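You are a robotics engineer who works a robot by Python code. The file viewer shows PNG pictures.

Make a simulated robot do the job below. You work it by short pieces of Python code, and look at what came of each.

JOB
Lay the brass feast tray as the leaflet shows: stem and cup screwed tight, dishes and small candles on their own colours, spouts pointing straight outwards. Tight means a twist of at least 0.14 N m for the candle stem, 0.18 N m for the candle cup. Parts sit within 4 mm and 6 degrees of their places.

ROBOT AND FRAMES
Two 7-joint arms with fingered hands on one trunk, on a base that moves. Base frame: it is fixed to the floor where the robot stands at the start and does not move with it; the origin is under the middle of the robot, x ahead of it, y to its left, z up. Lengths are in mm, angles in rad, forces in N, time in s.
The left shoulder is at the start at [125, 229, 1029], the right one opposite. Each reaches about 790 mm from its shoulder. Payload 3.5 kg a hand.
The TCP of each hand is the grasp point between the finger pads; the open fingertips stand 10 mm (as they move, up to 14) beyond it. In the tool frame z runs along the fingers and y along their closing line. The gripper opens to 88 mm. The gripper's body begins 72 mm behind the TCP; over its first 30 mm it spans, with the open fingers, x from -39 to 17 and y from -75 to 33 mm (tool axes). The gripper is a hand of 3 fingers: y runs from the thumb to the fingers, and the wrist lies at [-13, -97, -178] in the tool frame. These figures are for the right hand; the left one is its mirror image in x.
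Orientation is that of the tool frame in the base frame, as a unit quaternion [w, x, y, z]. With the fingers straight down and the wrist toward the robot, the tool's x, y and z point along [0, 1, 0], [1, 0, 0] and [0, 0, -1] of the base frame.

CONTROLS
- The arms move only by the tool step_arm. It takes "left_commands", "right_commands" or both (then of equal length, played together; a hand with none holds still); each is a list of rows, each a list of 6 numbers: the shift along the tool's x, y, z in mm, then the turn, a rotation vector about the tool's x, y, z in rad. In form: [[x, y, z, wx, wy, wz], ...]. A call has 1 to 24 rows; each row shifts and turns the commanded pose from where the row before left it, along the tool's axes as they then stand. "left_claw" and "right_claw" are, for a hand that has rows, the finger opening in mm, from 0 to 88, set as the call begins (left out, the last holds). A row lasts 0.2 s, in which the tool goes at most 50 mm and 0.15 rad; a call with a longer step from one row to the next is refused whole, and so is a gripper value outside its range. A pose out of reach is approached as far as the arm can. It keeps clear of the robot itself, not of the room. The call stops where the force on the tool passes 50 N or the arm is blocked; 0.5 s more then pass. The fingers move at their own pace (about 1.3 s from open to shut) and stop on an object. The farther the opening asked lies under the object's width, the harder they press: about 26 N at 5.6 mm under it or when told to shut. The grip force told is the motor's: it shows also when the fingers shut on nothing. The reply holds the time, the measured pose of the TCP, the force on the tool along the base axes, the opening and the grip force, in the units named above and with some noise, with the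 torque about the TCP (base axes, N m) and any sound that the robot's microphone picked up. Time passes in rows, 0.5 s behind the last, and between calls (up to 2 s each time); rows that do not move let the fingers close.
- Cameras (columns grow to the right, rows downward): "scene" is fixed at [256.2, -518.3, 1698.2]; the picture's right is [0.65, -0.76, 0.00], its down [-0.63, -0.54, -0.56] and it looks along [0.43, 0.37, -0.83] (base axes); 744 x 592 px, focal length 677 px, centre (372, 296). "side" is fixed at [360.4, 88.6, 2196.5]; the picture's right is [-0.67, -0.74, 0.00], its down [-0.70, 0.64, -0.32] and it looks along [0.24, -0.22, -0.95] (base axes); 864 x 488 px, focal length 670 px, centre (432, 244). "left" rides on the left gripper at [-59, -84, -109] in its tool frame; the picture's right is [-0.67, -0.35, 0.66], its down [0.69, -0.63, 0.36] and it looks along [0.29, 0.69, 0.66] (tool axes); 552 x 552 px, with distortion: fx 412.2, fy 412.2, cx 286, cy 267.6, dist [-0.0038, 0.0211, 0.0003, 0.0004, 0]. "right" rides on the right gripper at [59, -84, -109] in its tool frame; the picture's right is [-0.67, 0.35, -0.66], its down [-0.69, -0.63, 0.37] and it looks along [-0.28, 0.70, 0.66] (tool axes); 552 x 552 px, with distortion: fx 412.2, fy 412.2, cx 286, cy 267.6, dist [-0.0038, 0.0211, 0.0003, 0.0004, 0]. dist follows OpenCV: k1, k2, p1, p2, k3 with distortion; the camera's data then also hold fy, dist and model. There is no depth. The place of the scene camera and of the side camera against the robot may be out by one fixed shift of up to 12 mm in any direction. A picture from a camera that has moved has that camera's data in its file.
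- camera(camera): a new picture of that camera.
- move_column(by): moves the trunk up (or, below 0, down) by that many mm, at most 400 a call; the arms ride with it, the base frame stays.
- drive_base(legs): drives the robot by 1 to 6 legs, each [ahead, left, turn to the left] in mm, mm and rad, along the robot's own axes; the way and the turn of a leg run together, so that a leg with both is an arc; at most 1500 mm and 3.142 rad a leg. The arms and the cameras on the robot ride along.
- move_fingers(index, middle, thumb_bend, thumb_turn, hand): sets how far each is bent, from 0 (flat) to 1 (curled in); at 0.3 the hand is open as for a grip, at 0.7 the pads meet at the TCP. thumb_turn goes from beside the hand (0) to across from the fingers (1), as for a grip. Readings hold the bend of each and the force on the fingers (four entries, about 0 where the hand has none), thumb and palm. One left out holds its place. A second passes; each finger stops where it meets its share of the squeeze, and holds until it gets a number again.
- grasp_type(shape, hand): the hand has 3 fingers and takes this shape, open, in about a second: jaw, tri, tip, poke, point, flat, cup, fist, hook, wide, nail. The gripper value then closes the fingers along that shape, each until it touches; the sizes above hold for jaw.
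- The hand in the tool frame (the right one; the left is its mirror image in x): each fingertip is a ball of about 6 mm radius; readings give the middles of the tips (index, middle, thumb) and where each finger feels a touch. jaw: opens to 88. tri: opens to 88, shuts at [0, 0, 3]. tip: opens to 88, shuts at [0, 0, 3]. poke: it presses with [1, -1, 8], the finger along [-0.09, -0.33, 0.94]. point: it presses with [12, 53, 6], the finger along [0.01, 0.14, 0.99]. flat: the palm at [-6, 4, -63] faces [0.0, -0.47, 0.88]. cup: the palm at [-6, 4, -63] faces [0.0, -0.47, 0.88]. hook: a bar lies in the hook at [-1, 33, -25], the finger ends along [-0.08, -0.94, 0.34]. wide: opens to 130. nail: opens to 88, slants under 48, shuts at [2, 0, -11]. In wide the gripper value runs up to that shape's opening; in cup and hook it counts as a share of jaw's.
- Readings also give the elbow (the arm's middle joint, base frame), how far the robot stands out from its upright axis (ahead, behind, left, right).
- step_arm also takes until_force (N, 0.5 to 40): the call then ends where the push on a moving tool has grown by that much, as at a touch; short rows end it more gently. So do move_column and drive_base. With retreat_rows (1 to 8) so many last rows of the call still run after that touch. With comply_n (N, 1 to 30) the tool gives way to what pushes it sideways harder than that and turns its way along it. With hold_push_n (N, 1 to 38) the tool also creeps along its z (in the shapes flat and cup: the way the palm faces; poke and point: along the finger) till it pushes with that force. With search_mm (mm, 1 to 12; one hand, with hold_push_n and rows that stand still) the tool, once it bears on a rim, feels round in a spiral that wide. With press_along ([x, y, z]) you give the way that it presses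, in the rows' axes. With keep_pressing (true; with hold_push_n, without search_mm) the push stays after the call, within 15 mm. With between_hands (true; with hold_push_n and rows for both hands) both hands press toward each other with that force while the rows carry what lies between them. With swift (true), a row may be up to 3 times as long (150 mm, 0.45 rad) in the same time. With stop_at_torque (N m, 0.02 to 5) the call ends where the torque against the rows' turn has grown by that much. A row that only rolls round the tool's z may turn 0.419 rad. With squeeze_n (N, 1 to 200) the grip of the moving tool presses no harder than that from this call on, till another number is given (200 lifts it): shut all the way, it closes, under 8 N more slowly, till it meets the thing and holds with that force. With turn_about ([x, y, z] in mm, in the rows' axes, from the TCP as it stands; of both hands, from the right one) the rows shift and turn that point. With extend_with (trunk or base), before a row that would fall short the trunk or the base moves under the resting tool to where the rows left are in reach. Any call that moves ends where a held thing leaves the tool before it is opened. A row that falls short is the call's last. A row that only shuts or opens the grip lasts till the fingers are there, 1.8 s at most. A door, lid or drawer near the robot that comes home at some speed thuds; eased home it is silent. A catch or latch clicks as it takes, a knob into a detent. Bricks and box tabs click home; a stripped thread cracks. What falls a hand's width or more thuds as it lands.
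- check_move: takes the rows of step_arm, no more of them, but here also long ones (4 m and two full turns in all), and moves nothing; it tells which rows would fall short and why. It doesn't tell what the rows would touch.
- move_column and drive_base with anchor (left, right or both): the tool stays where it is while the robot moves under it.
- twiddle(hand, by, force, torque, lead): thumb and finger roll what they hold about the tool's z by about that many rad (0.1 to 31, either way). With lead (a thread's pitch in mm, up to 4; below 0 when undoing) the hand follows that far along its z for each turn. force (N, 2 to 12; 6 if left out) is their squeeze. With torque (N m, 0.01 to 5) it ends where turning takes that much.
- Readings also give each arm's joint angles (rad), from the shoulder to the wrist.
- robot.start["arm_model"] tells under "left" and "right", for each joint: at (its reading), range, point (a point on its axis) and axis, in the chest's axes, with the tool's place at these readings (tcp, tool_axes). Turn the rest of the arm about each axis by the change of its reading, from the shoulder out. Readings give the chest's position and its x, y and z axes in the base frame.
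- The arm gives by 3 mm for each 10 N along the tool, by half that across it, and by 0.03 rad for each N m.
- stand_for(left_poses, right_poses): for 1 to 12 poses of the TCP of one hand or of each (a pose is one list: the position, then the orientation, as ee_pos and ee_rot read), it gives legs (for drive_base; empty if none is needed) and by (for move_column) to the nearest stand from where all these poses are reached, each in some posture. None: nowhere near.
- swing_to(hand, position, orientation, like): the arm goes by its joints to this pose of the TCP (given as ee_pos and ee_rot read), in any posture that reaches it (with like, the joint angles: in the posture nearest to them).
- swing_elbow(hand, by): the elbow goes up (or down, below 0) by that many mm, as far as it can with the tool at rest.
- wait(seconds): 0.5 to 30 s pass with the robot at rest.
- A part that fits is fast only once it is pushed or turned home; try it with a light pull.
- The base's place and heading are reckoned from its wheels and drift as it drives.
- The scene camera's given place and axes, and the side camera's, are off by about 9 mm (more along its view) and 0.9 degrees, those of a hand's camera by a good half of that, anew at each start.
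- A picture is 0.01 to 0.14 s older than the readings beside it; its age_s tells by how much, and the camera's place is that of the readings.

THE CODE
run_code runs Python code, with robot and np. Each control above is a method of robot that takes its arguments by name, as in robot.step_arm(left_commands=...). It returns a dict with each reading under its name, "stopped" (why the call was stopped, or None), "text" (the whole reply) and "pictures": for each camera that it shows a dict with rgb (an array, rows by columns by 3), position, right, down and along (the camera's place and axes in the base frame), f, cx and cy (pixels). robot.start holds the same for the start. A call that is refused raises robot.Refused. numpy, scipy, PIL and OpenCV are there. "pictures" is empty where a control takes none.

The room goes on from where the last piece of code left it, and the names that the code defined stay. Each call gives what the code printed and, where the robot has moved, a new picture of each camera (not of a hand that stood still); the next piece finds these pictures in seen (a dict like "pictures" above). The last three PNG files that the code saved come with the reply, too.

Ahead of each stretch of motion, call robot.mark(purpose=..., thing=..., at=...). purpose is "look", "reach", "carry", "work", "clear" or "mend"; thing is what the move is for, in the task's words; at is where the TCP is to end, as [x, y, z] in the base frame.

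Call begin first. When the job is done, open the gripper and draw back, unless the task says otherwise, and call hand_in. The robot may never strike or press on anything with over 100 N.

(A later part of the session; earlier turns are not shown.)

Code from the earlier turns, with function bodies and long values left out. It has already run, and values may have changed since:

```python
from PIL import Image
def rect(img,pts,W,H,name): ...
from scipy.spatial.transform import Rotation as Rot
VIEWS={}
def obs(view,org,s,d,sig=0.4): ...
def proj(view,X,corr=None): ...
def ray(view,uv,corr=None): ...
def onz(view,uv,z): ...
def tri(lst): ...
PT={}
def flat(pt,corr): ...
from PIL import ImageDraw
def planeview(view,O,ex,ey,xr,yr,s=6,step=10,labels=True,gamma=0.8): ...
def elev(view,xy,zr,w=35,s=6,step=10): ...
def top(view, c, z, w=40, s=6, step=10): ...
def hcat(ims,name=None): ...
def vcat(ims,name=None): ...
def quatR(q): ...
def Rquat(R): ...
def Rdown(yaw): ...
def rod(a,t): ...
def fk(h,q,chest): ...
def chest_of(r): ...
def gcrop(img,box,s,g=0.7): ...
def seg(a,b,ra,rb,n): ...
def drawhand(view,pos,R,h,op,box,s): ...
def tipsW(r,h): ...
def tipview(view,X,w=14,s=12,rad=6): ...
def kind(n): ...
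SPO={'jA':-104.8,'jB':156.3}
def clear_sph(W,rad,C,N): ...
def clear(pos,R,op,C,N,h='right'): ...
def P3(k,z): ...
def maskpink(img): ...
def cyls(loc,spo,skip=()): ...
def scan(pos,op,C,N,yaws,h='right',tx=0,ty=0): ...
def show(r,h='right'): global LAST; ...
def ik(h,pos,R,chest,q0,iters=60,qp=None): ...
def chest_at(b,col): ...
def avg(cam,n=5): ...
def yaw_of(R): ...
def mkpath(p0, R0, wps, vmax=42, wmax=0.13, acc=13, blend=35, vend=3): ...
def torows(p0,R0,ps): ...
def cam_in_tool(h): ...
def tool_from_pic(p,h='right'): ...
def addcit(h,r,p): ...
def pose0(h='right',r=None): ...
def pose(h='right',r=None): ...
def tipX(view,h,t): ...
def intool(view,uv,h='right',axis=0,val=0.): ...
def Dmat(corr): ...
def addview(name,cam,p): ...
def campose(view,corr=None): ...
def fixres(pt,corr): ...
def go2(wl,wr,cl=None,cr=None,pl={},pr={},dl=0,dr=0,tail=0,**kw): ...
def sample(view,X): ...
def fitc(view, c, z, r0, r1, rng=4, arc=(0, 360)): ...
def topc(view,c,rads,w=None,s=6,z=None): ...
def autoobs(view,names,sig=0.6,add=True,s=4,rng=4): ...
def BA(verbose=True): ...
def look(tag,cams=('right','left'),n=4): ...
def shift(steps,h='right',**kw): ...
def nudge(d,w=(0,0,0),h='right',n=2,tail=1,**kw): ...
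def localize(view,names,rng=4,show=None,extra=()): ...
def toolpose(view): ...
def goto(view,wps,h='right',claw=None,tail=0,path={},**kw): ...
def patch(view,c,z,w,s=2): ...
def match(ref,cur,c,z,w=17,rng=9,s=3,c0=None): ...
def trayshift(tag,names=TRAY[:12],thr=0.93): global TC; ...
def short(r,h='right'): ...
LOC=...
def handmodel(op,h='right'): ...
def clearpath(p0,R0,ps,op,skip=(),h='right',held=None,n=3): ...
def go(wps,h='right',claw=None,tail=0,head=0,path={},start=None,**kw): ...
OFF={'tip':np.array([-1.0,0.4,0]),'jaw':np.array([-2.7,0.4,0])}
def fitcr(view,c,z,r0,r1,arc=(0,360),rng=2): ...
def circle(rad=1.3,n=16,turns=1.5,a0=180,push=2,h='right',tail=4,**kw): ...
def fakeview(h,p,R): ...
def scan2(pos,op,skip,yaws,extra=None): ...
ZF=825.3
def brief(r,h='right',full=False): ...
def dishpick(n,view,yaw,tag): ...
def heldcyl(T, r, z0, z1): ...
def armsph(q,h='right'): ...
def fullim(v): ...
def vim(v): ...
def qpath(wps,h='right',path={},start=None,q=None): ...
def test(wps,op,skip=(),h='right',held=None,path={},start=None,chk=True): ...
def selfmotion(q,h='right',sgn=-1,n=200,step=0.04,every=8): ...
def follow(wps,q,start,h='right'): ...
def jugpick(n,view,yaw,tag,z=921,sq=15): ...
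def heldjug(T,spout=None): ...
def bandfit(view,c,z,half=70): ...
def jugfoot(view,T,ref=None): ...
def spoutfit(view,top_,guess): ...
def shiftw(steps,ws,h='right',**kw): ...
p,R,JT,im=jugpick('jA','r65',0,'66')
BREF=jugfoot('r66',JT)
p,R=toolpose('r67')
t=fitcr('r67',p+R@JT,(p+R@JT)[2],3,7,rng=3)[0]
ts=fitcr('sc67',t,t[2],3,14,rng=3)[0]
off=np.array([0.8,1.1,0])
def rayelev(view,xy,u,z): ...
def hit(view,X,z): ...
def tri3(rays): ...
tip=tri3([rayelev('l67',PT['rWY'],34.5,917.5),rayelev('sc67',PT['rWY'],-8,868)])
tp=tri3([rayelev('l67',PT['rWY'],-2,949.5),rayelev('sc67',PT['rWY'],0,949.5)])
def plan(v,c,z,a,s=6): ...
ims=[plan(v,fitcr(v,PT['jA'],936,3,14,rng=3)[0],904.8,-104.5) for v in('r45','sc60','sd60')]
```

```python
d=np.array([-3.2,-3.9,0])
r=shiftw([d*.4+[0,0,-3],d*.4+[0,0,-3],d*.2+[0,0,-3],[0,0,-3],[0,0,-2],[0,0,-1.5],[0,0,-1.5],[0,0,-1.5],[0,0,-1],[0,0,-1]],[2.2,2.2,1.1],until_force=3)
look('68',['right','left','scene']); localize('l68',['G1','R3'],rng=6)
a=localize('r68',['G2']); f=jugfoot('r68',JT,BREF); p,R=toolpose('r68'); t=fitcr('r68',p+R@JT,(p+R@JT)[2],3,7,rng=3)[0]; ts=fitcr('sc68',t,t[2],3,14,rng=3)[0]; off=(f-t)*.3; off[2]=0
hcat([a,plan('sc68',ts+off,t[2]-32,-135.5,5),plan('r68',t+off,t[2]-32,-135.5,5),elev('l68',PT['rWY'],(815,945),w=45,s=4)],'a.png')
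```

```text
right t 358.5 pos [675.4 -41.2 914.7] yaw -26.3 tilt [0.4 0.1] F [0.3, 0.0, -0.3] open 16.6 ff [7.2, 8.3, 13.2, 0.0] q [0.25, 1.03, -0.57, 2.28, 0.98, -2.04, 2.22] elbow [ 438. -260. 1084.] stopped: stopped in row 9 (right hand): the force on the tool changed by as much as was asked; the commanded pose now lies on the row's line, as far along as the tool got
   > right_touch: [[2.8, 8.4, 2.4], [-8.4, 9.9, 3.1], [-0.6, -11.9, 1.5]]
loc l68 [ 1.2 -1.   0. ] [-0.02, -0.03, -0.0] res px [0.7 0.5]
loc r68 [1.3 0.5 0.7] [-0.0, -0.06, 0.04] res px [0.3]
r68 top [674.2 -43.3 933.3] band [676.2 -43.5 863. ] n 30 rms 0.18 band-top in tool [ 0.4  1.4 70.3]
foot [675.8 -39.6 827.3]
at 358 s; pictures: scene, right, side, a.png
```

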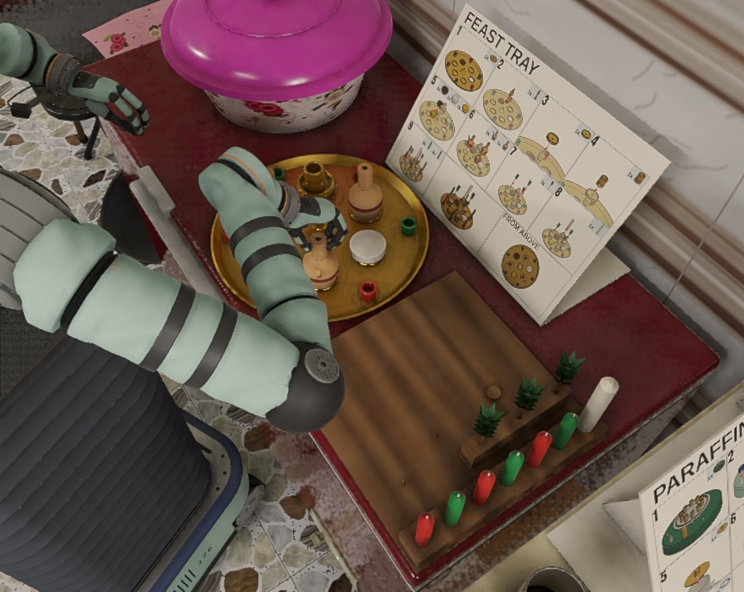

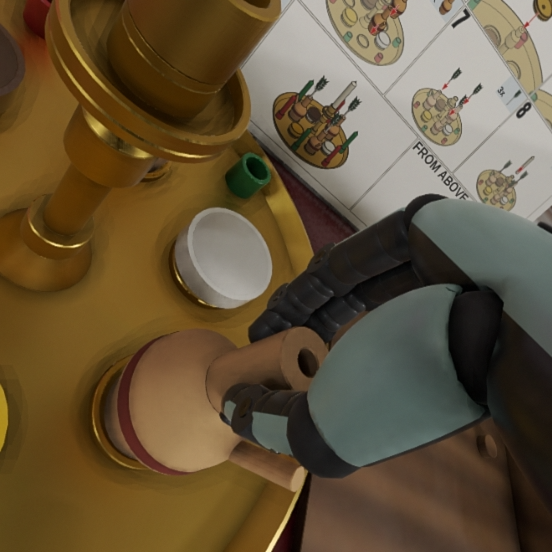

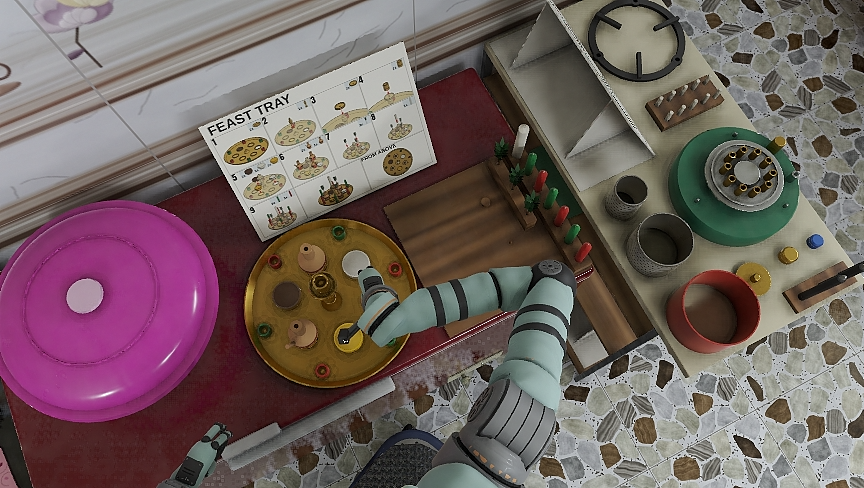

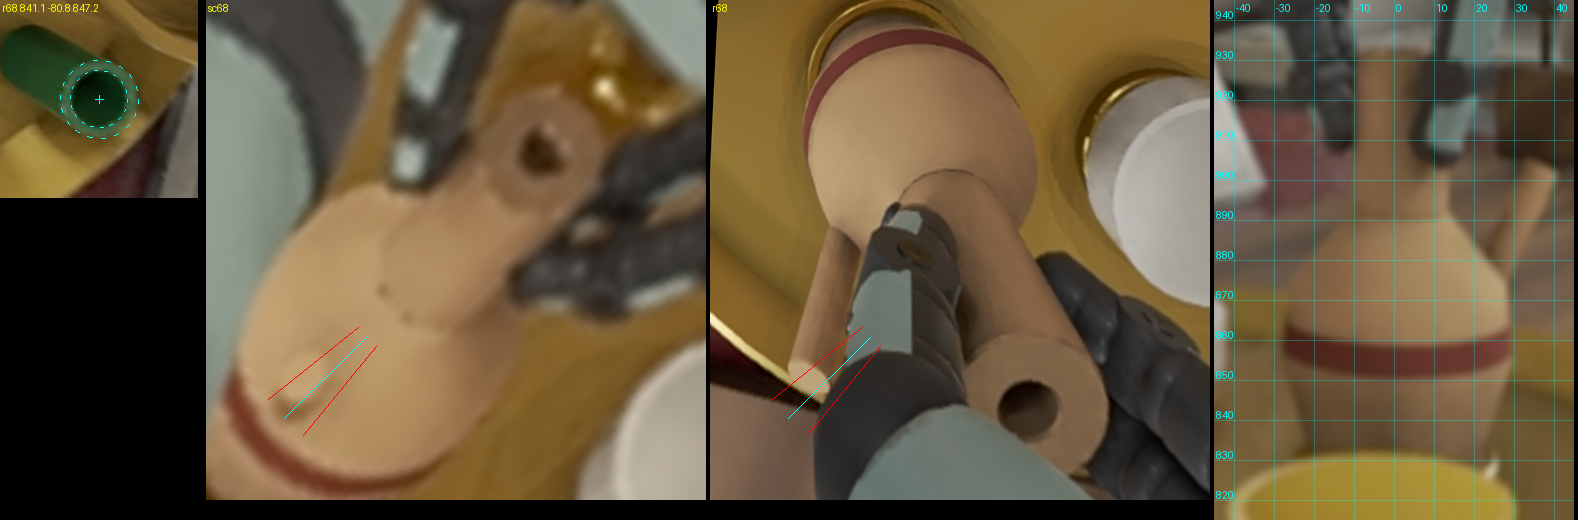

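```python
r=shiftw([[0.7,1.5,-0.2],[0.7,1.5,-0.3],[0,0,0]],[1.5,1.5])
look('69',['right','left','scene']); localize('l69',['G1','R3'],rng=6)
a=localize('r69',['G2']); f=jugfoot('r69',JT,BREF); p,R=toolpose('r69'); t=fitcr('r69',p+R@JT,(p+R@JT)[2],3,7,rng=3)[0]; ts=fitcr('sc69',t,t[2],3,14,rng=3)[0]; off=(f-t)*.3; off[2]=0
hcat([a,plan('sc69',ts+off,t[2]-31.5,-135.5,5),plan('r69',t+off,t[2]-31.5,-135.5,5),elev('l69',PT['rWY'],(815,945),w=45,s=4)],'a.png')
```

```text
right t 359.2 pos [678.5 -37.9 915.4] yaw -23.4 tilt [ 0.3 -0.1] F [0.5, -0.1, -0.5] open 16.6 ff [6.8, 8.0, 13.1, 0.0] q [0.26, 1.04, -0.58, 2.28, 0.96, -1.99, 2.16] elbow [ 441. -259. 1087.] stopped: None
   > right_touch: [[2.5, 9.1, 2.9], [-7.4, 9.9, 3.4], [0.1, -12.0, 2.0]]
loc l69 [ 1.3 -1.  -0. ] [-0.02, -0.02, -0.0] res px [0.7 0.6]
loc r69 [ 0.1  0.4 -0.1] [0.01, 0.01, 0.01] res px [0.1]
r69 top [675.8 -40.  933.1] band [677.7 -41.  862.8] n 29 rms 0.12 band-top in tool [-0.2  1.8 70.3]
foot [677.2 -37.6 827.1]
at 359 s; pictures: scene, right, side, a.png
```

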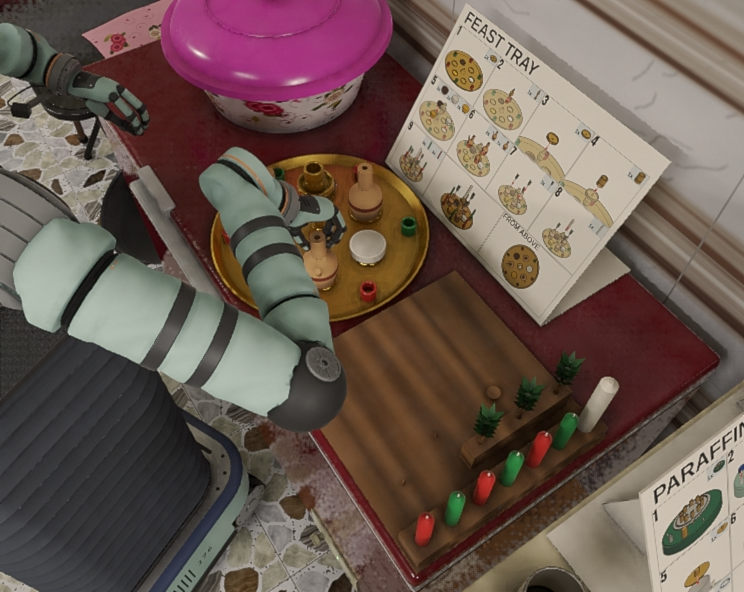

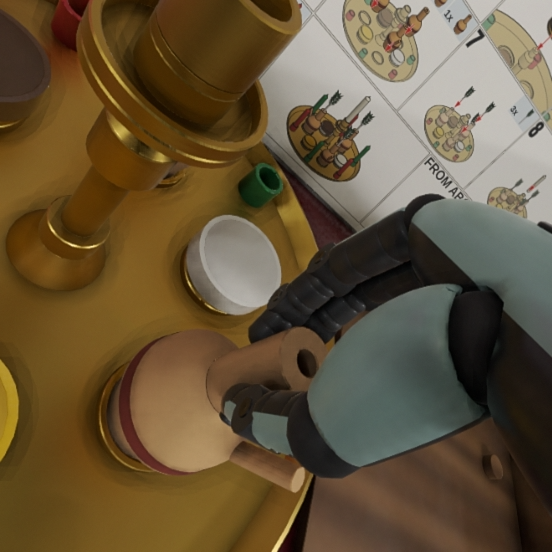

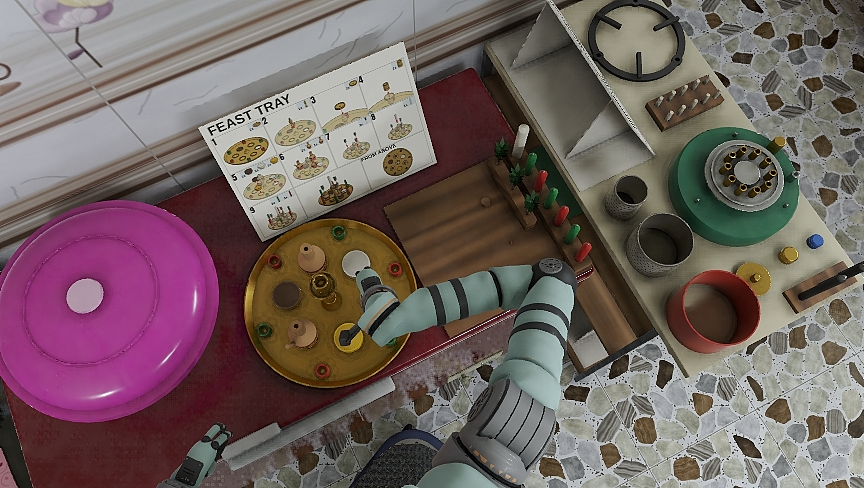

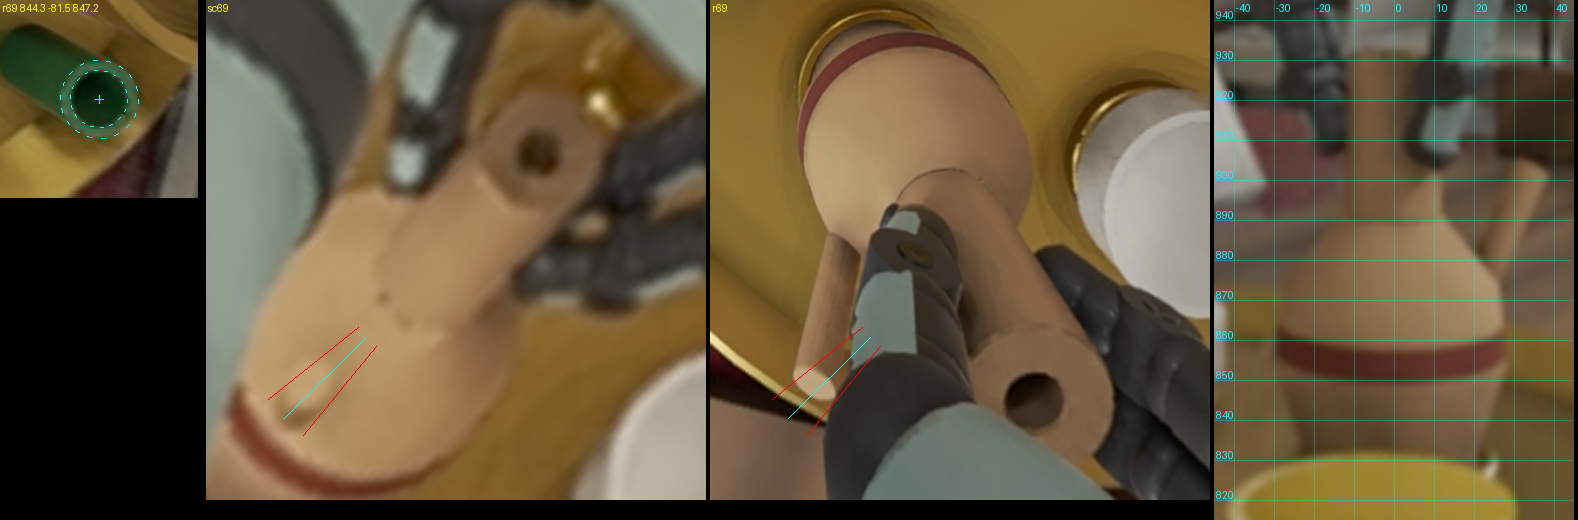

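```python
LOC['jA']=P3('rWY',ZF); SPO['jA']=-136
cand=[]
for v in VIEWS:
    for s in('s1','s2','s3'):
        try:
            uv=proj(v,np.array([P3(s,875),P3(s,965)])); cp,Rc=campose(v); d=np.linalg.norm(cp-P3(s,920))
            if VIEWS[v]['cam'] in('right','left') and (uv>0).all() and (uv<552).all() and np.dot(P3(s,920)-cp,VIEWS[v]['R'][:,2] if VIEWS[v]['R'].shape==(3,3) else 0)!=0: cand.append((round(d),v,s,uv.round().tolist()))
        except Exception as e: pass
cand.sort(); 
for c_ in cand[:16]: print(c_)
hcat([elev(v,PT[s],(860,980),w=25,s=5) for d,v,s,_ in cand[:7]],'a.png')
im=vim('r69').crop((275,75,385,190)).resize((770,805),Image.BICUBIC).rotate(38,Image.BICUBIC); im2=vim('r69').crop((410,75,510,175)).resize((700,700),Image.BICUBIC).rotate(38,Image.BICUBIC); hcat([im,im2],'b.png')
```

```text
(180, 'r22', 's3', [[329.0, 238.0], [522.0, 126.0]])
(237, 'r3', 's1', [[338.0, 337.0], [476.0, 287.0]])
(238, 'r2', 's1', [[338.0, 338.0], [475.0, 289.0]])
(247, 'r21', 's2', [[214.0, 409.0], [312.0, 381.0]])
(253, 'r21', 's1', [[233.0, 521.0], [348.0, 526.0]])
(258, 'r21', 's3', [[199.0, 311.0], [284.0, 261.0]])
(273, 'r1', 's1', [[294.0, 350.0], [398.0, 311.0]])
(293, 'r3', 's2', [[382.0, 302.0], [504.0, 253.0]])
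(294, 'r2', 's2', [[382.0, 303.0], [503.0, 255.0]])
(326, 'r1', 's2', [[338.0, 317.0], [434.0, 279.0]])
(353, 'r3', 's3', [[415.0, 277.0], [523.0, 231.0]])
(354, 'r2', 's3', [[415.0, 278.0], [522.0, 232.0]])
(383, 'r1', 's3', [[373.0, 293.0], [460.0, 256.0]])
(392, 'right0', 's1', [[226.0, 271.0], [284.0, 234.0]])
(396, 'r4', 's1', [[311.0, 418.0], [387.0, 403.0]])
(441, 'right0', 's2', [[261.0, 247.0], [317.0, 210.0]])
at 359 s; pictures: a.png, b.png
```

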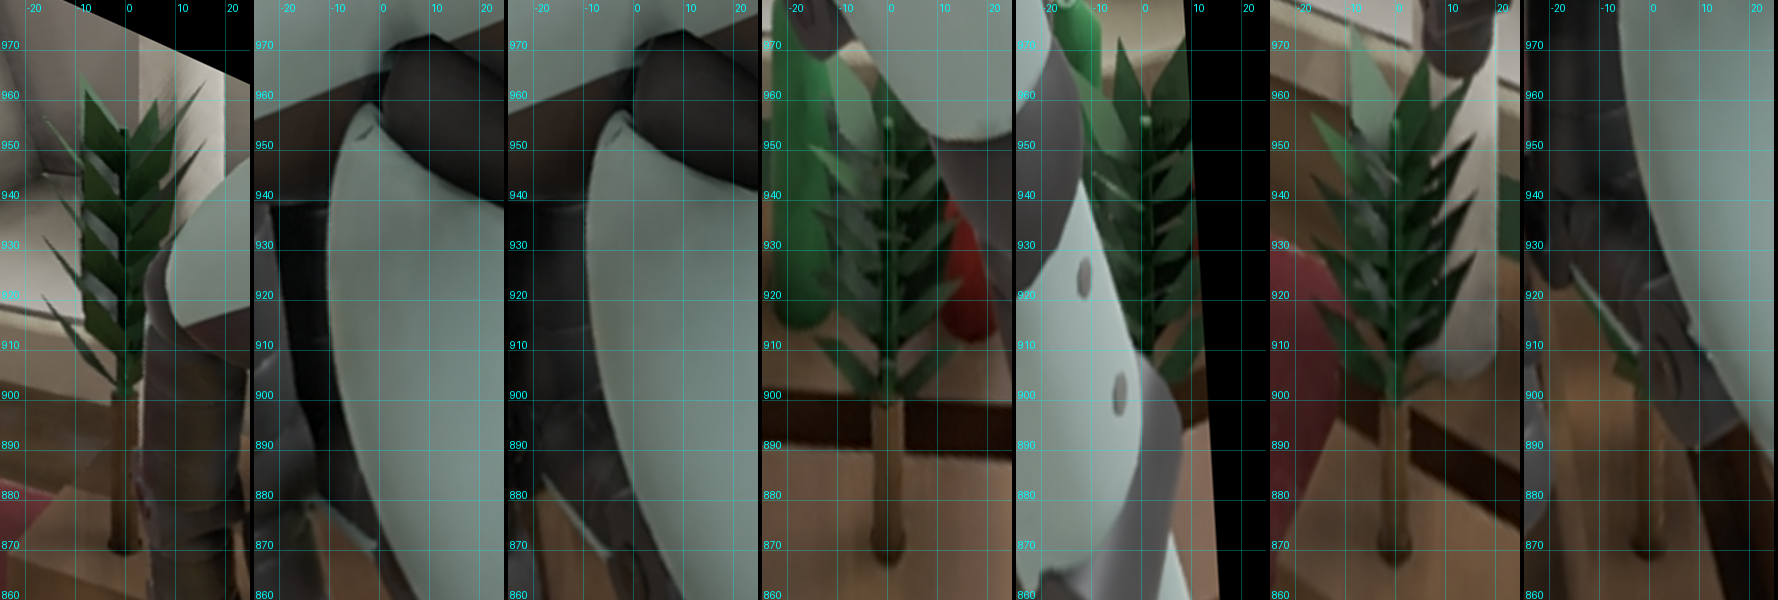

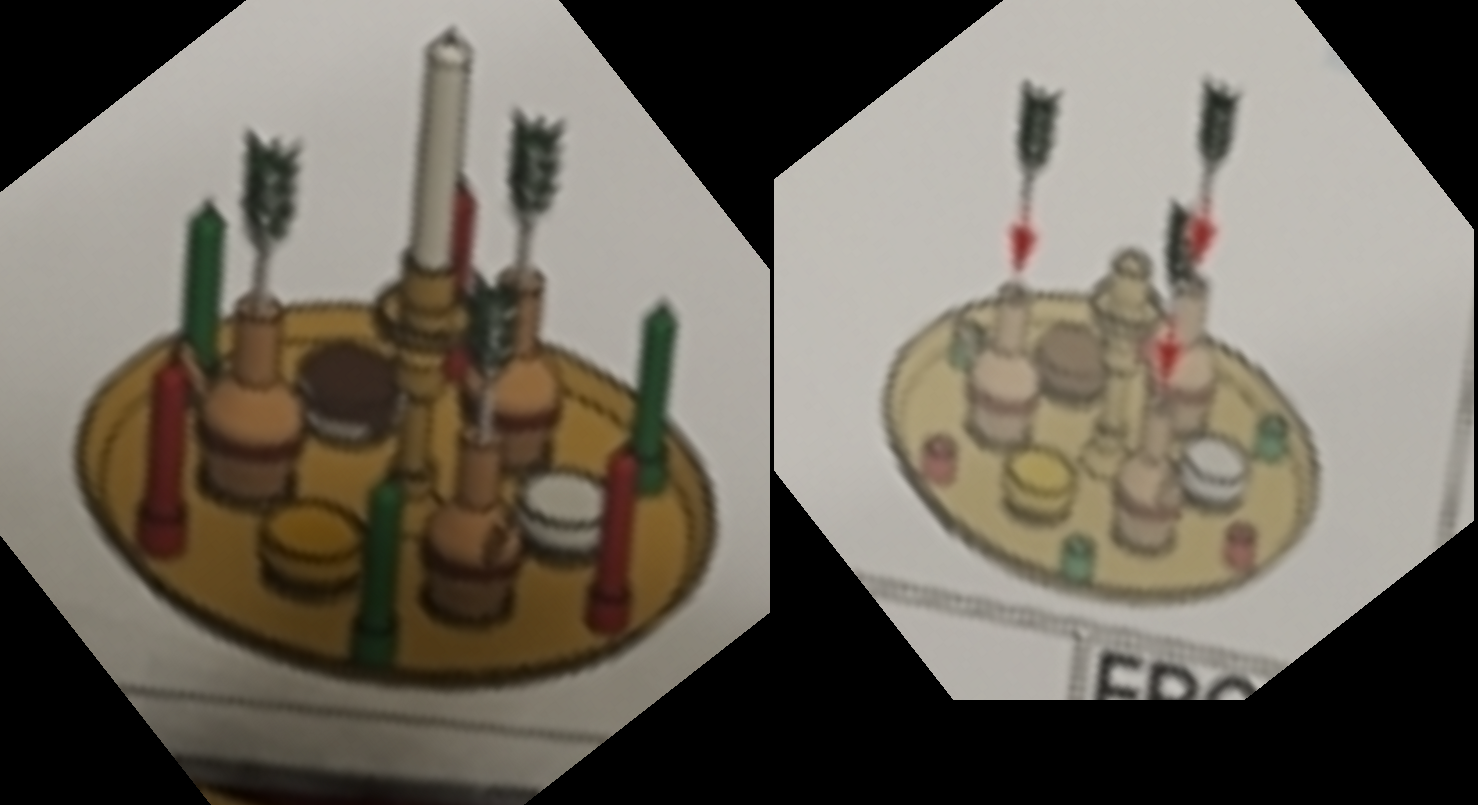

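```python
Y=range(-75,135,15)
for s,sk in(('s1',('s1',)),('s2',('s1','s2')),('s3',('s1','s2','s3'))):
    print(s); scan2(P3(s,897),38,sk,Y)
ex={}
for s,j,rg in(('s1','jP','rP'),('s2','jB','rYB'),('s3','jA','rWY')):
    print(j); scan2(P3(rg,957),38,(s,j),Y,extra=ex); ex[s]=P3(rg,891)
```

```text
s1
-75:-2(c4) -60:6(c4) -45:6(s2) -30:0(s2) -15:0(s2) 0:-2(s2) 15:1(s2) 30:9(s2) 45:8(c4) 60:0(c4) 75:-3(c4) 90:0(c4) 105:7(c4) 120:13(c5)
s2
-75:1(c6) -60:0(c6) -45:5(c6) -30:0(s3) -15:1(s3) 0:-1(s3) 15:2(s3) 30:8(c5) 45:1(c5) 60:0(c5) 75:5(c5) 90:3(c6) 105:2(c6) 120:7(c6)
s3
-75:-7(big) -60:0(big) -45:4(big) -30:9(big) -15:10(big) 0:9(big) 15:8(big) 30:8(big) 45:5(big) 60:-2(big) 75:-8(big) 90:-9(big) 105:-2(big) 120:5(big)
jP
-75:46(pan) -60:39(pan) -45:34(pan) -30:30(pan) -15:29(pan) 0:31(pan) 15:34(pan) 30:40(pan) 45:46(pan) 60:53(pan) 75:54(pan) 90:47(pan) 105:41(pan) 120:35(pan)
jB
-75:27(cup) -60:25(cup) -45:27(pan) -30:31(pan) -15:37(pan) 0:43(pan) 15:50(pan) 30:52(pan) 45:45(pan) 60:39(pan) 75:34(pan) 90:30(pan) 105:29(pan) 120:30(pan)
jA
-75:32(s2) -60:35(s2) -45:52(s2) -30:48(pan) -15:41(pan) 0:35(pan) 15:30(pan) 30:27(cup) 45:28(cup) 60:26(cup) 75:28(pan) 90:32(pan) 105:37(pan) 120:44(pan)
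at 359 s; pictures: none, as the robot has not moved
```

```python
def scan3(pos,op,skip,yaws,lean=0,extra=None,zs=(0,)):
    loc=dict(LOC); loc.update(extra or {}); C,N=cyls(loc,SPO,skip); o=[]
    for y in yaws:
        Rg=Rlean(y,lean); c=min([clear(pos-Rg@OFF['jaw']+[0,0,dz],Rg,op,C,N) for dz in zs],key=lambda c:c[0]); o.append('%d:%d(%s,%d)'%(y,c[0],c[1],c[2]))
    print(' '.join(o))
def Rlean(y,lean): return Rdown(y)@Rot.from_rotvec([np.radians(lean),0,0]).as_matrix()
print(Rlean(0,10)[:,2])
for lean in(0,10):
  for s,sk in(('s1',('s1',)),('s2',('s1','s2')),('s3',('s1','s2','s3'))):
    print(s,lean); scan3(P3(s,897),34,sk,range(-20,65,6),lean,zs=(0,20,40,60))
print(handmodel(34).round().astype(int).tolist())
```

```text
[-0.2  0.  -1. ]
s1 0
-20:0(s2,3) -14:2(s2,14) -8:0(s2,14) -2:0(s2,14) 4:0(s2,14) 10:1(s2,14) 16:4(s2,14) 22:7(s2,14) 28:10(s2,13) 34:11(c3,24) 40:11(c3,24) 46:9(c4,24) 52:7(c4,24) 58:3(c4,25) 64:0(c4,25)
s2 0
-20:1(s3,3) -14:2(s3,14) -8:0(s3,14) -2:0(s3,14) 4:0(s3,14) 10:2(s3,14) 16:5(s3,14) 22:8(s3,14) 28:10(c5,24) 34:8(c5,24) 40:5(c5,25) 46:2(c5,25) 52:1(c5,25) 58:0(c5,25) 64:0(c5,25)
s3 0
-20:12(big,36) -14:12(big,35) -8:12(big,35) -2:12(big,35) 4:12(big,35) 10:11(big,34) 16:10(big,34) 22:9(big,34) 28:9(big,34) 34:9(big,33) 40:8(big,33) 46:7(big,22) 52:3(big,24) 58:0(big,24) 64:-2(big,24)
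s1 10
-20:-4(s2,3) -14:-2(s2,14) -8:-4(s2,14) -2:-5(s2,14) 4:-4(s2,14) 10:-1(s2,14) 16:1(s2,12) 22:2(s2,37) 28:4(s2,37) 34:7(s2,37) 40:10(s2,37) 46:12(srack,21) 52:10(c4,25) 58:8(c4,25) 64:6(c4,25)
s2 10
-20:-3(s3,3) -14:-2(s3,14) -8:-4(s3,14) -2:-4(s3,14) 4:-3(s3,14) 10:0(s3,14) 16:2(s3,12) 22:3(s3,37) 28:5(s3,37) 34:8(s3,37) 40:10(c5,25) 46:8(c5,25) 52:7(c5,25) 58:7(c5,25) 64:7(c5,25)
s3 10
-20:10(big,35) -14:12(big,35) -8:12(srack,21) -2:12(srack,21) 4:12(srack,21) 10:12(srack,21) 16:12(srack,21) 22:12(srack,21) 28:12(srack,21) 34:12(srack,21) 40:12(srack,21) 46:11(big,24) 52:8(big,24) 58:6(big,24) 64:4(big,24)
[[6, 28, -64, 9], [6, 32, -54, 9], [6, 36, -43, 8], [6, 40, -33, 8], [6, 40, -33, 8], [5, 37, -27, 8], [5, 34, -21, 7], [5, 32, -15, 7], [5, 29, -9, 7], [5, 26, -3, 7], [5, 23, 3, 6], [-15, 28, -64, 9], [-14, 32, -54, 9], [-13, 36, -43, 8], [-12, 40, -33, 8], [-12, 40, -33, 8], [-12, 37, -27, 8], [-11, 34, -21, 7], [-10, 32, -15, 7], [-10, 29, -9, 7], [-10, 26, -3, 7], [-9, 23, 3, 6], [0, -30, -80, 18], [0, -33, -69, 17], [0, -36, -58, 16], [0, -36, -36, 10], [0, -34, -30, 9], [0, -32, -23, 9], [0, -30, -17, 8], [0, -27, -11, 8], [0, -25, -4, 7], [0, -23, 2, 6], [-24, -35, -108, 15], [-22, -24, -101, 15], [-21, -13, -94, 14], [-19, -2, -86, 14], [-18, 9, -79, 13], [-16, 20, -72, 13], [-11, -35, -108, 15], [-10, -24, -101, 15], [-9, -13, -94, 14], [-8, -2, -86, 14], [-7, 9, -79, 13], [-6, 20, -72, 13], [2, -35, -108, 15], [2, -24, -101, 15], [3, -13, -94, 14], [3, -2, -86, 14], [3, 9, -79, 13], [4, 20, -72, 13], [14, -50, -116, 12], [10, -39, -124, 12], [0, -31, -130, 12], [-13, -28, -132, 12], [-27, -31, -130, 12], [-36, -39, -124, 12], [-40, -50, -116, 12], [-36, -61, -108, 12], [-26, -69, -102, 12], [-13, -72, -100, 12], [1, -69, -102, 12], [10, -61, -108, 12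], [14, -62, -132, 12], [10, -51, -140, 12], [0, -43, -146, 12], [-13, -40, -148, 12], [-27, -43, -146, 12], [-36, -51, -140, 12], [-40, -62, -132, 12], [-36, -73, -124, 12], [-26, -81, -118, 12], [-13, -84, -116, 12], [1, -81, -118, 12], [10, -73, -124, 12], [-13, -78, -153, 40], [-13, -97, -178, 58], [20, -62, -130, 8], [34, -72, -127, 8], [48, -82, -125, 8], [62, -92, -122, 8], [64, -94, -119, 23]]
at 359 s; pictures: none, as the robot has not moved
```

```python
p,R=pose(); Rg=Rdown(36); tg=np.r_[PT['s1'][:2],0]-Rg@OFF['jaw']
wps=[(p+[0,0,35],R,15),(np.r_[p[:2]+[-3,-35],965],R,25),(np.r_[tg[:2]+[15,70],998],Rdown(30),40),(tg+[0,0,990],Rg)]
ch,ca=test(wps,44,skip=('jA',)); assert ch>10 and ca>15
robot.mark(purpose='clear',thing='second spouted jug',at=[float(p[0]),float(p[1]),960.])
r=robot.step_arm(right_commands=[[0]*6],right_claw=44); brief(r)
robot.mark(purpose='reach',thing='first sprig',at=[float(tg[0]),float(tg[1]),897.])
r=go(wps,tail=1)
look('70',['right','left','scene','side']); localize('l70',['G1','R3'],rng=6)
ims=[]
for v in('sc70','sd70'):
    t=fitcr(v,P3('rWY',931.3),931.3,3,14,rng=3)[0]; print(t); ims+=[plan(v,t,900.1,-135.5,4)]
hcat(ims+[elev('l70',PT['rWY'],(815,945),w=45,s=4),elev('r70',PT['s1'],(850,990),w=30,s=4)],'a.png')
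```

```text
15 rows; hand 16.7 ('s1', 'sph31', 'row', 13) | arm (125.7, 'cup', 0) True q [-0.76, 1.37, 0.58, 1.33, 2.54, -1.28, -0.89] elbow [ 282. -331. 1225.]
every row is in reach
right t 360.7 pos [676.9 -38.5 916.3] yaw -23.5 tilt [0.4 0. ] F [-0.12, -0.01, -0.33] open 42.1 ff [0.0, 0.0, 0.0, 0.1] q [0.26, 1.04, -0.58, 2.28, 0.96, -1.99, 2.16] elbow [ 440. -263. 1087.] stopped: None
right t 364.0 pos [ 602.6 -398.8  987.8] yaw 36.1 tilt [-0.1  0.1] F [0.7, 0.4, 0.0] open 42.3 ff [0.1, 0.0, 0.0, 0.1] q [-0.64, 1.26, 0.63, 1.34, 2.4, -1.42, -0.77] elbow [ 280. -327. 1194.] stopped: None
loc l70 [ 2.2 -1.  -0.1] [-0.01, -0.02, 0.01] res px [0.9 0.8]
[678.  -39.3 931.3]
[678.1 -39.9 931.3]
at 364 s; pictures: scene, right, side, a.png
```

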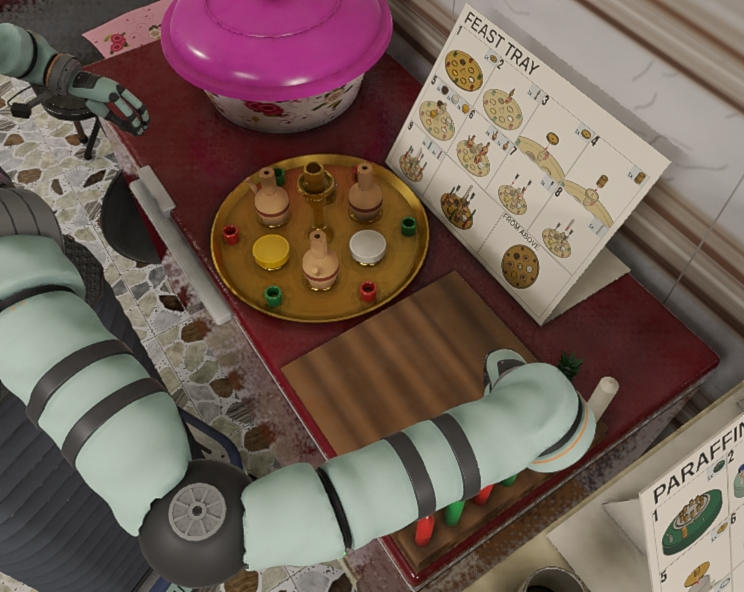

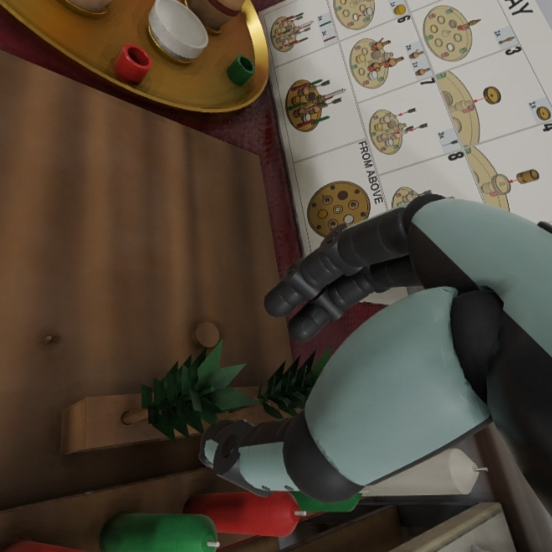

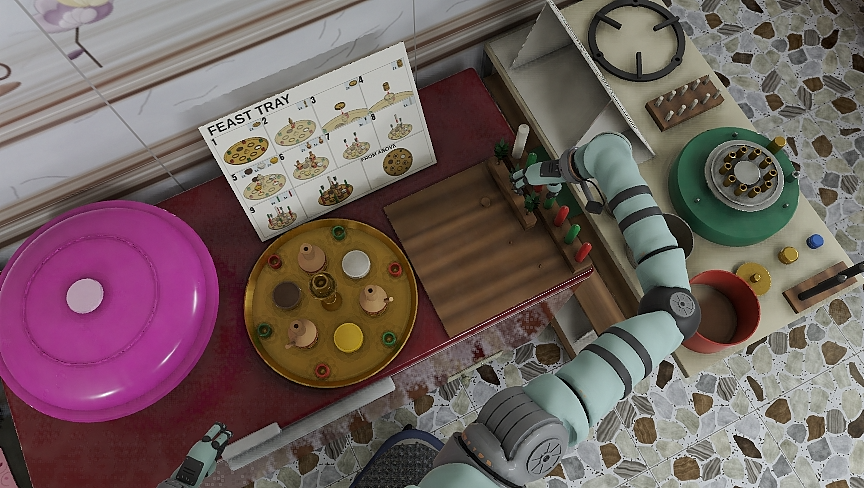

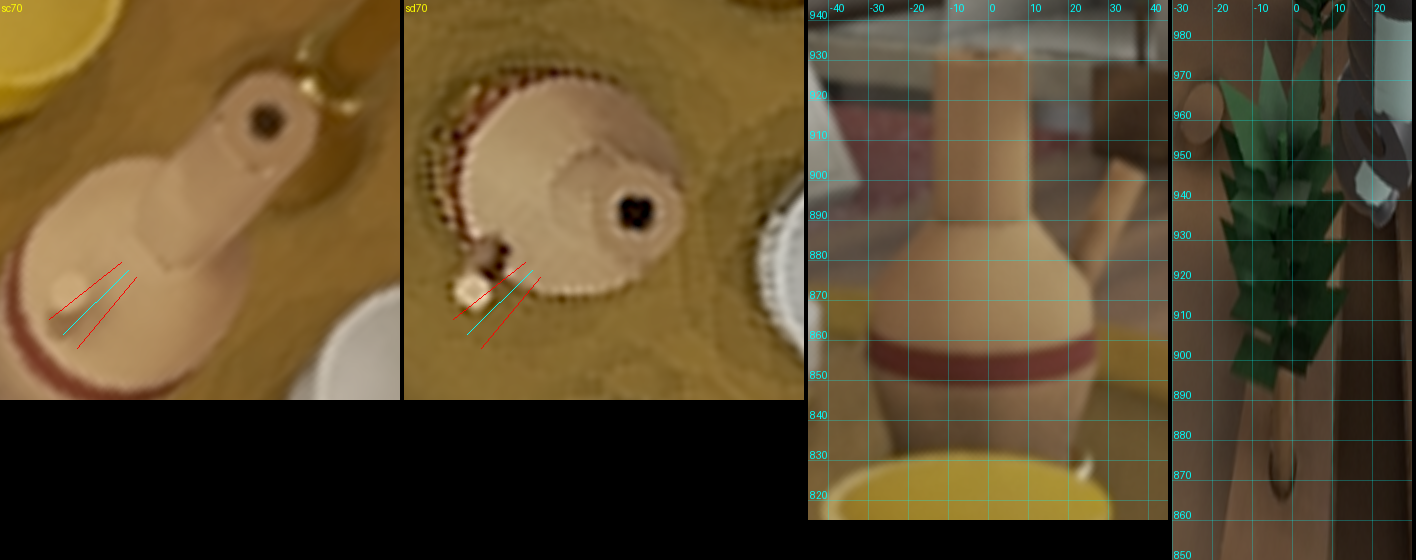

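```python
PT['jA']=np.array([678.,-39.6,931.3]); SPO['jA']=-145; LOC['jA']=P3('jA',ZF)
p,R=pose(); Rg=Rdown(-33); tg=np.r_[PT['jA'][:2],0]-Rg@OFF['jaw']
wps=[(np.r_[p[:2]+[15,70],994],Rdown(28),40),(tg+[-3,-40,965],Rdown(-28),25),(tg+[0,0,955],Rg)]
ch,ca=test(wps,44); qpath(wps); assert ch>10 and ca>15
test(wps+[(tg+[0,0,917],Rg)],44,skip=('jA',))
```

```text
14 rows; hand 13.3 ('s1', 'sph31', 'row', 0) | arm (141.6, 'cup', 13) True q [0.4, 1.07, -0.62, 2.31, 1.27, -2.29, 2.51] elbow [ 471. -255. 1108.]
every row is in reach
0 [ 604. -391.  988.] 35 [-0.64, 1.26, 0.62, 1.38, 2.38, -1.38, -0.74] True [ 278. -328. 1194.]
1 [ 608. -372.  990.] 33 [-0.69, 1.26, 0.64, 1.49, 2.31, -1.29, -0.66] True [ 269. -328. 1197.]
2 [ 615. -339.  992.] 29 [-0.76, 1.26, 0.65, 1.65, 2.19, -1.14, -0.5] True [ 260. -328. 1206.]
3 [ 624. -301.  991.] 22 [-0.84, 1.3, 0.64, 1.83, 1.98, -0.93, -0.24] True [ 257. -329. 1222.]
4 [ 632. -268.  987.] 14 [-0.91, 1.38, 0.61, 1.96, 1.71, -0.76, 0.12] True [ 266. -332. 1244.]
5 [ 639. -236.  983.] 7 [-0.91, 1.45, 0.55, 2.08, 1.37, -0.74, 0.6] True [ 283. -333. 1255.]
6 [ 647. -203.  979.] 0 [-0.77, 1.5, 0.42, 2.19, 1.13, -0.87, 1.06] True [ 306. -334. 1251.]
7 [ 654. -170.  976.] -7 [-0.55, 1.57, 0.18, 2.27, 1.01, -1.05, 1.47] True [ 340. -332. 1251.]
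8 [ 662. -138.  972.] -15 [-0.16, 1.57, -0.18, 2.33, 1.01, -1.32, 1.8] True [ 378. -327. 1234.]
9 [ 670. -105.  968.] -22 [0.11, 1.39, -0.37, 2.35, 1.09, -1.69, 2.03] True [ 409. -312. 1182.]
10 [675. -76. 964.] -28 [0.27, 1.24, -0.49, 2.35, 1.17, -1.99, 2.25] True [ 439. -290. 1144.]
11 [678. -53. 959.] -31 [0.35, 1.14, -0.57, 2.33, 1.23, -2.18, 2.41] True [ 459. -270. 1121.]
12 [679. -40. 956.] -33 [0.39, 1.08, -0.61, 2.31, 1.26, -2.27, 2.49] True [ 469. -258. 1110.]
13 [679. -38. 955.] -33 [0.4, 1.07, -0.62, 2.31, 1.27, -2.29, 2.51] True [ 471. -255. 1108.]
15 rows; hand 13.3 ('s1', 'sph31', 'row', 0) | arm (116.5, 'cup', 14) True q [0.35, 1.03, -0.67, 2.24, 1.08, -2.16, 2.43] elbow [ 460. -251. 1091.]
every row is in reach
at 364 s; pictures: scene, side
```

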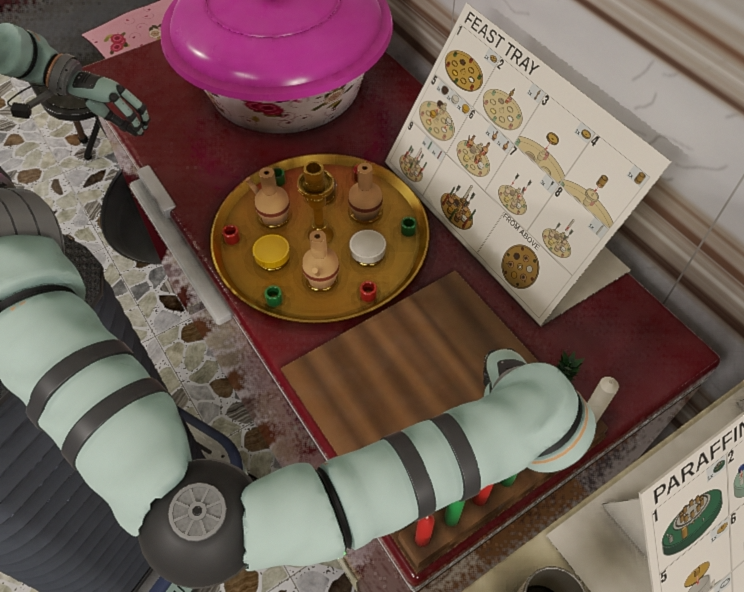

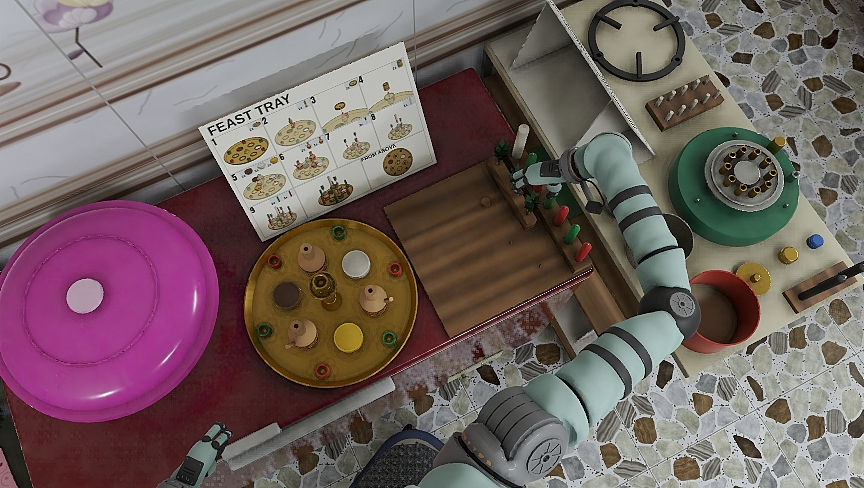

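```python
robot.mark(purpose='mend',thing='second spouted jug',at=[float(tg[0]),float(tg[1]),917.])
r=go(wps,tail=1)
look('71',['right','scene']); a=localize('r71',['jA'],rng=6); p,R=toolpose('r71'); print(p)
print('ring',fitcr('r71',PT['rWY'],830,19,29,arc=(38,208),rng=3))
hcat([a,plan('r71',PT['jA'],900.1,-135.5,5),plan('sc71',PT['jA'],900.1,-135.5,5),topc('r71',PT['rWY'],[23.5,26],s=6)],'a.png')
```

```text
right t 367.5 pos [676.7 -39.7 954.5] yaw -33.2 tilt [-0.  -0.1] F [-1.1, 0.2, 0.4] open 42.3 ff [0.0, 0.0, 0.0, 0.0] q [0.36, 1.04, -0.55, 2.33, 1.28, -2.35, 2.51] elbow [ 465. -255. 1098.] stopped: None
loc r71 [ 0.4  0.4 -0.1] [0.01, -0.01, 0.01] res px [0.1]
[677.2 -39.3 954.4]
ring (array([676.7, -38.1, 830. ]), np.float64(22.750000000000053), np.float64(25.850000000000097))
at 368 s; pictures: scene, right, side, a.png
```

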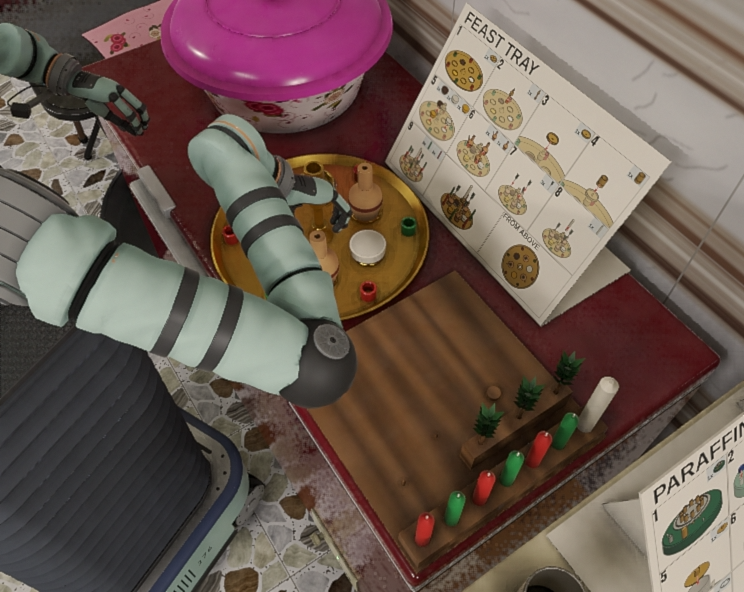

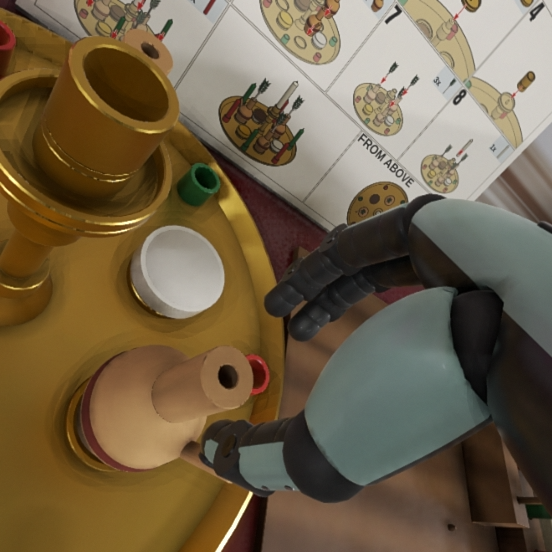

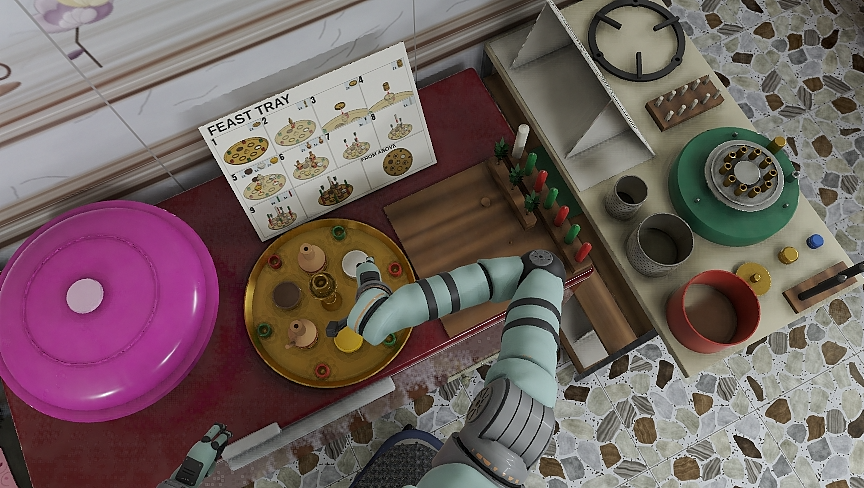

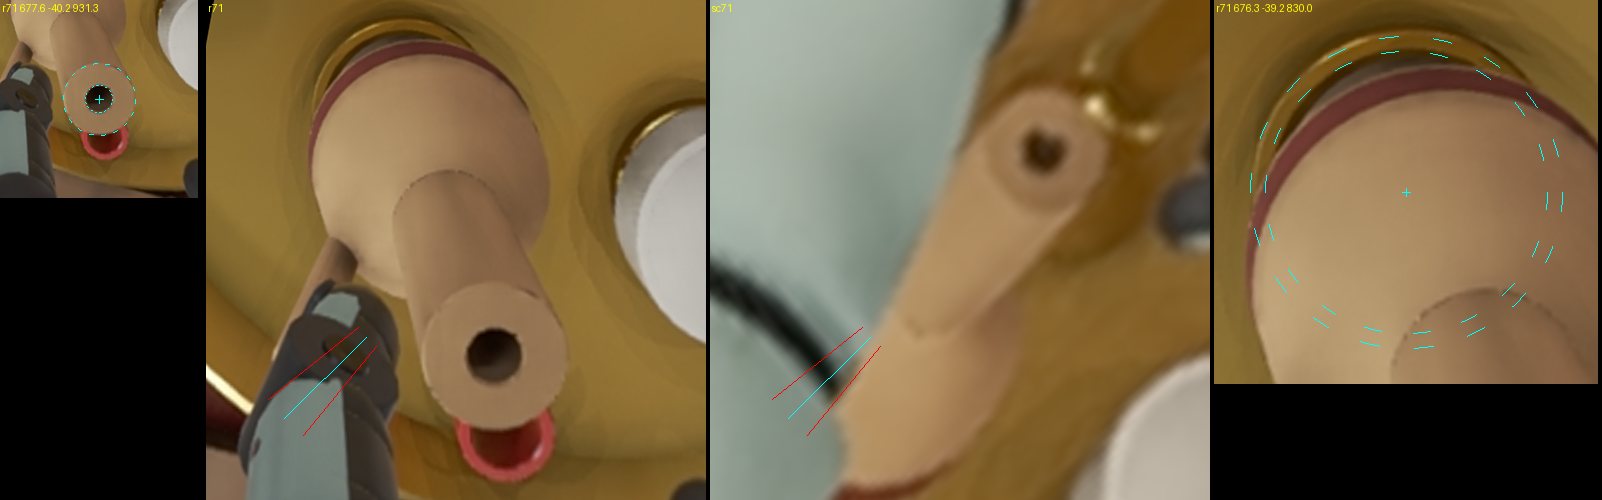

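```python
Rg=Rdown(-33); tg=np.r_[PT['jA'][:2],0]-Rg@OFF['jaw']
r=go([(tg+[0,0,940],Rg,6),(tg+[0,0,918.5],None)],claw=40,start=toolpose('r71'),path=dict(vmax=12,acc=6,vend=2))
look('72',['right']); a=localize('r72',['jA'],rng=5); p,R=toolpose('r72'); print(p,R.T@(PT['jA']-p))
hcat([a,plan('r72',PT['jA'],900.1,-135.5,5)],'a.png')
```

```text
right t 369.0 pos [679.7 -37.6 919.5] yaw -32.7 tilt [-0.  -0.1] F [-0.6, -0.5, -1.1] open 40.5 ff [0.0, 0.0, 0.0, 0.0] q [0.32, 1.0, -0.61, 2.26, 1.09, -2.2, 2.41] elbow [ 452. -249. 1082.] stopped: None
loc r72 [ 0.1  0.4 -0.2] [0.01, 0.0, 0.0] res px [0.]
[679.8 -37.2 919.3] [ -3.   -0.2 -12. ]
at 369 s; pictures: scene, right, side, a.png
```

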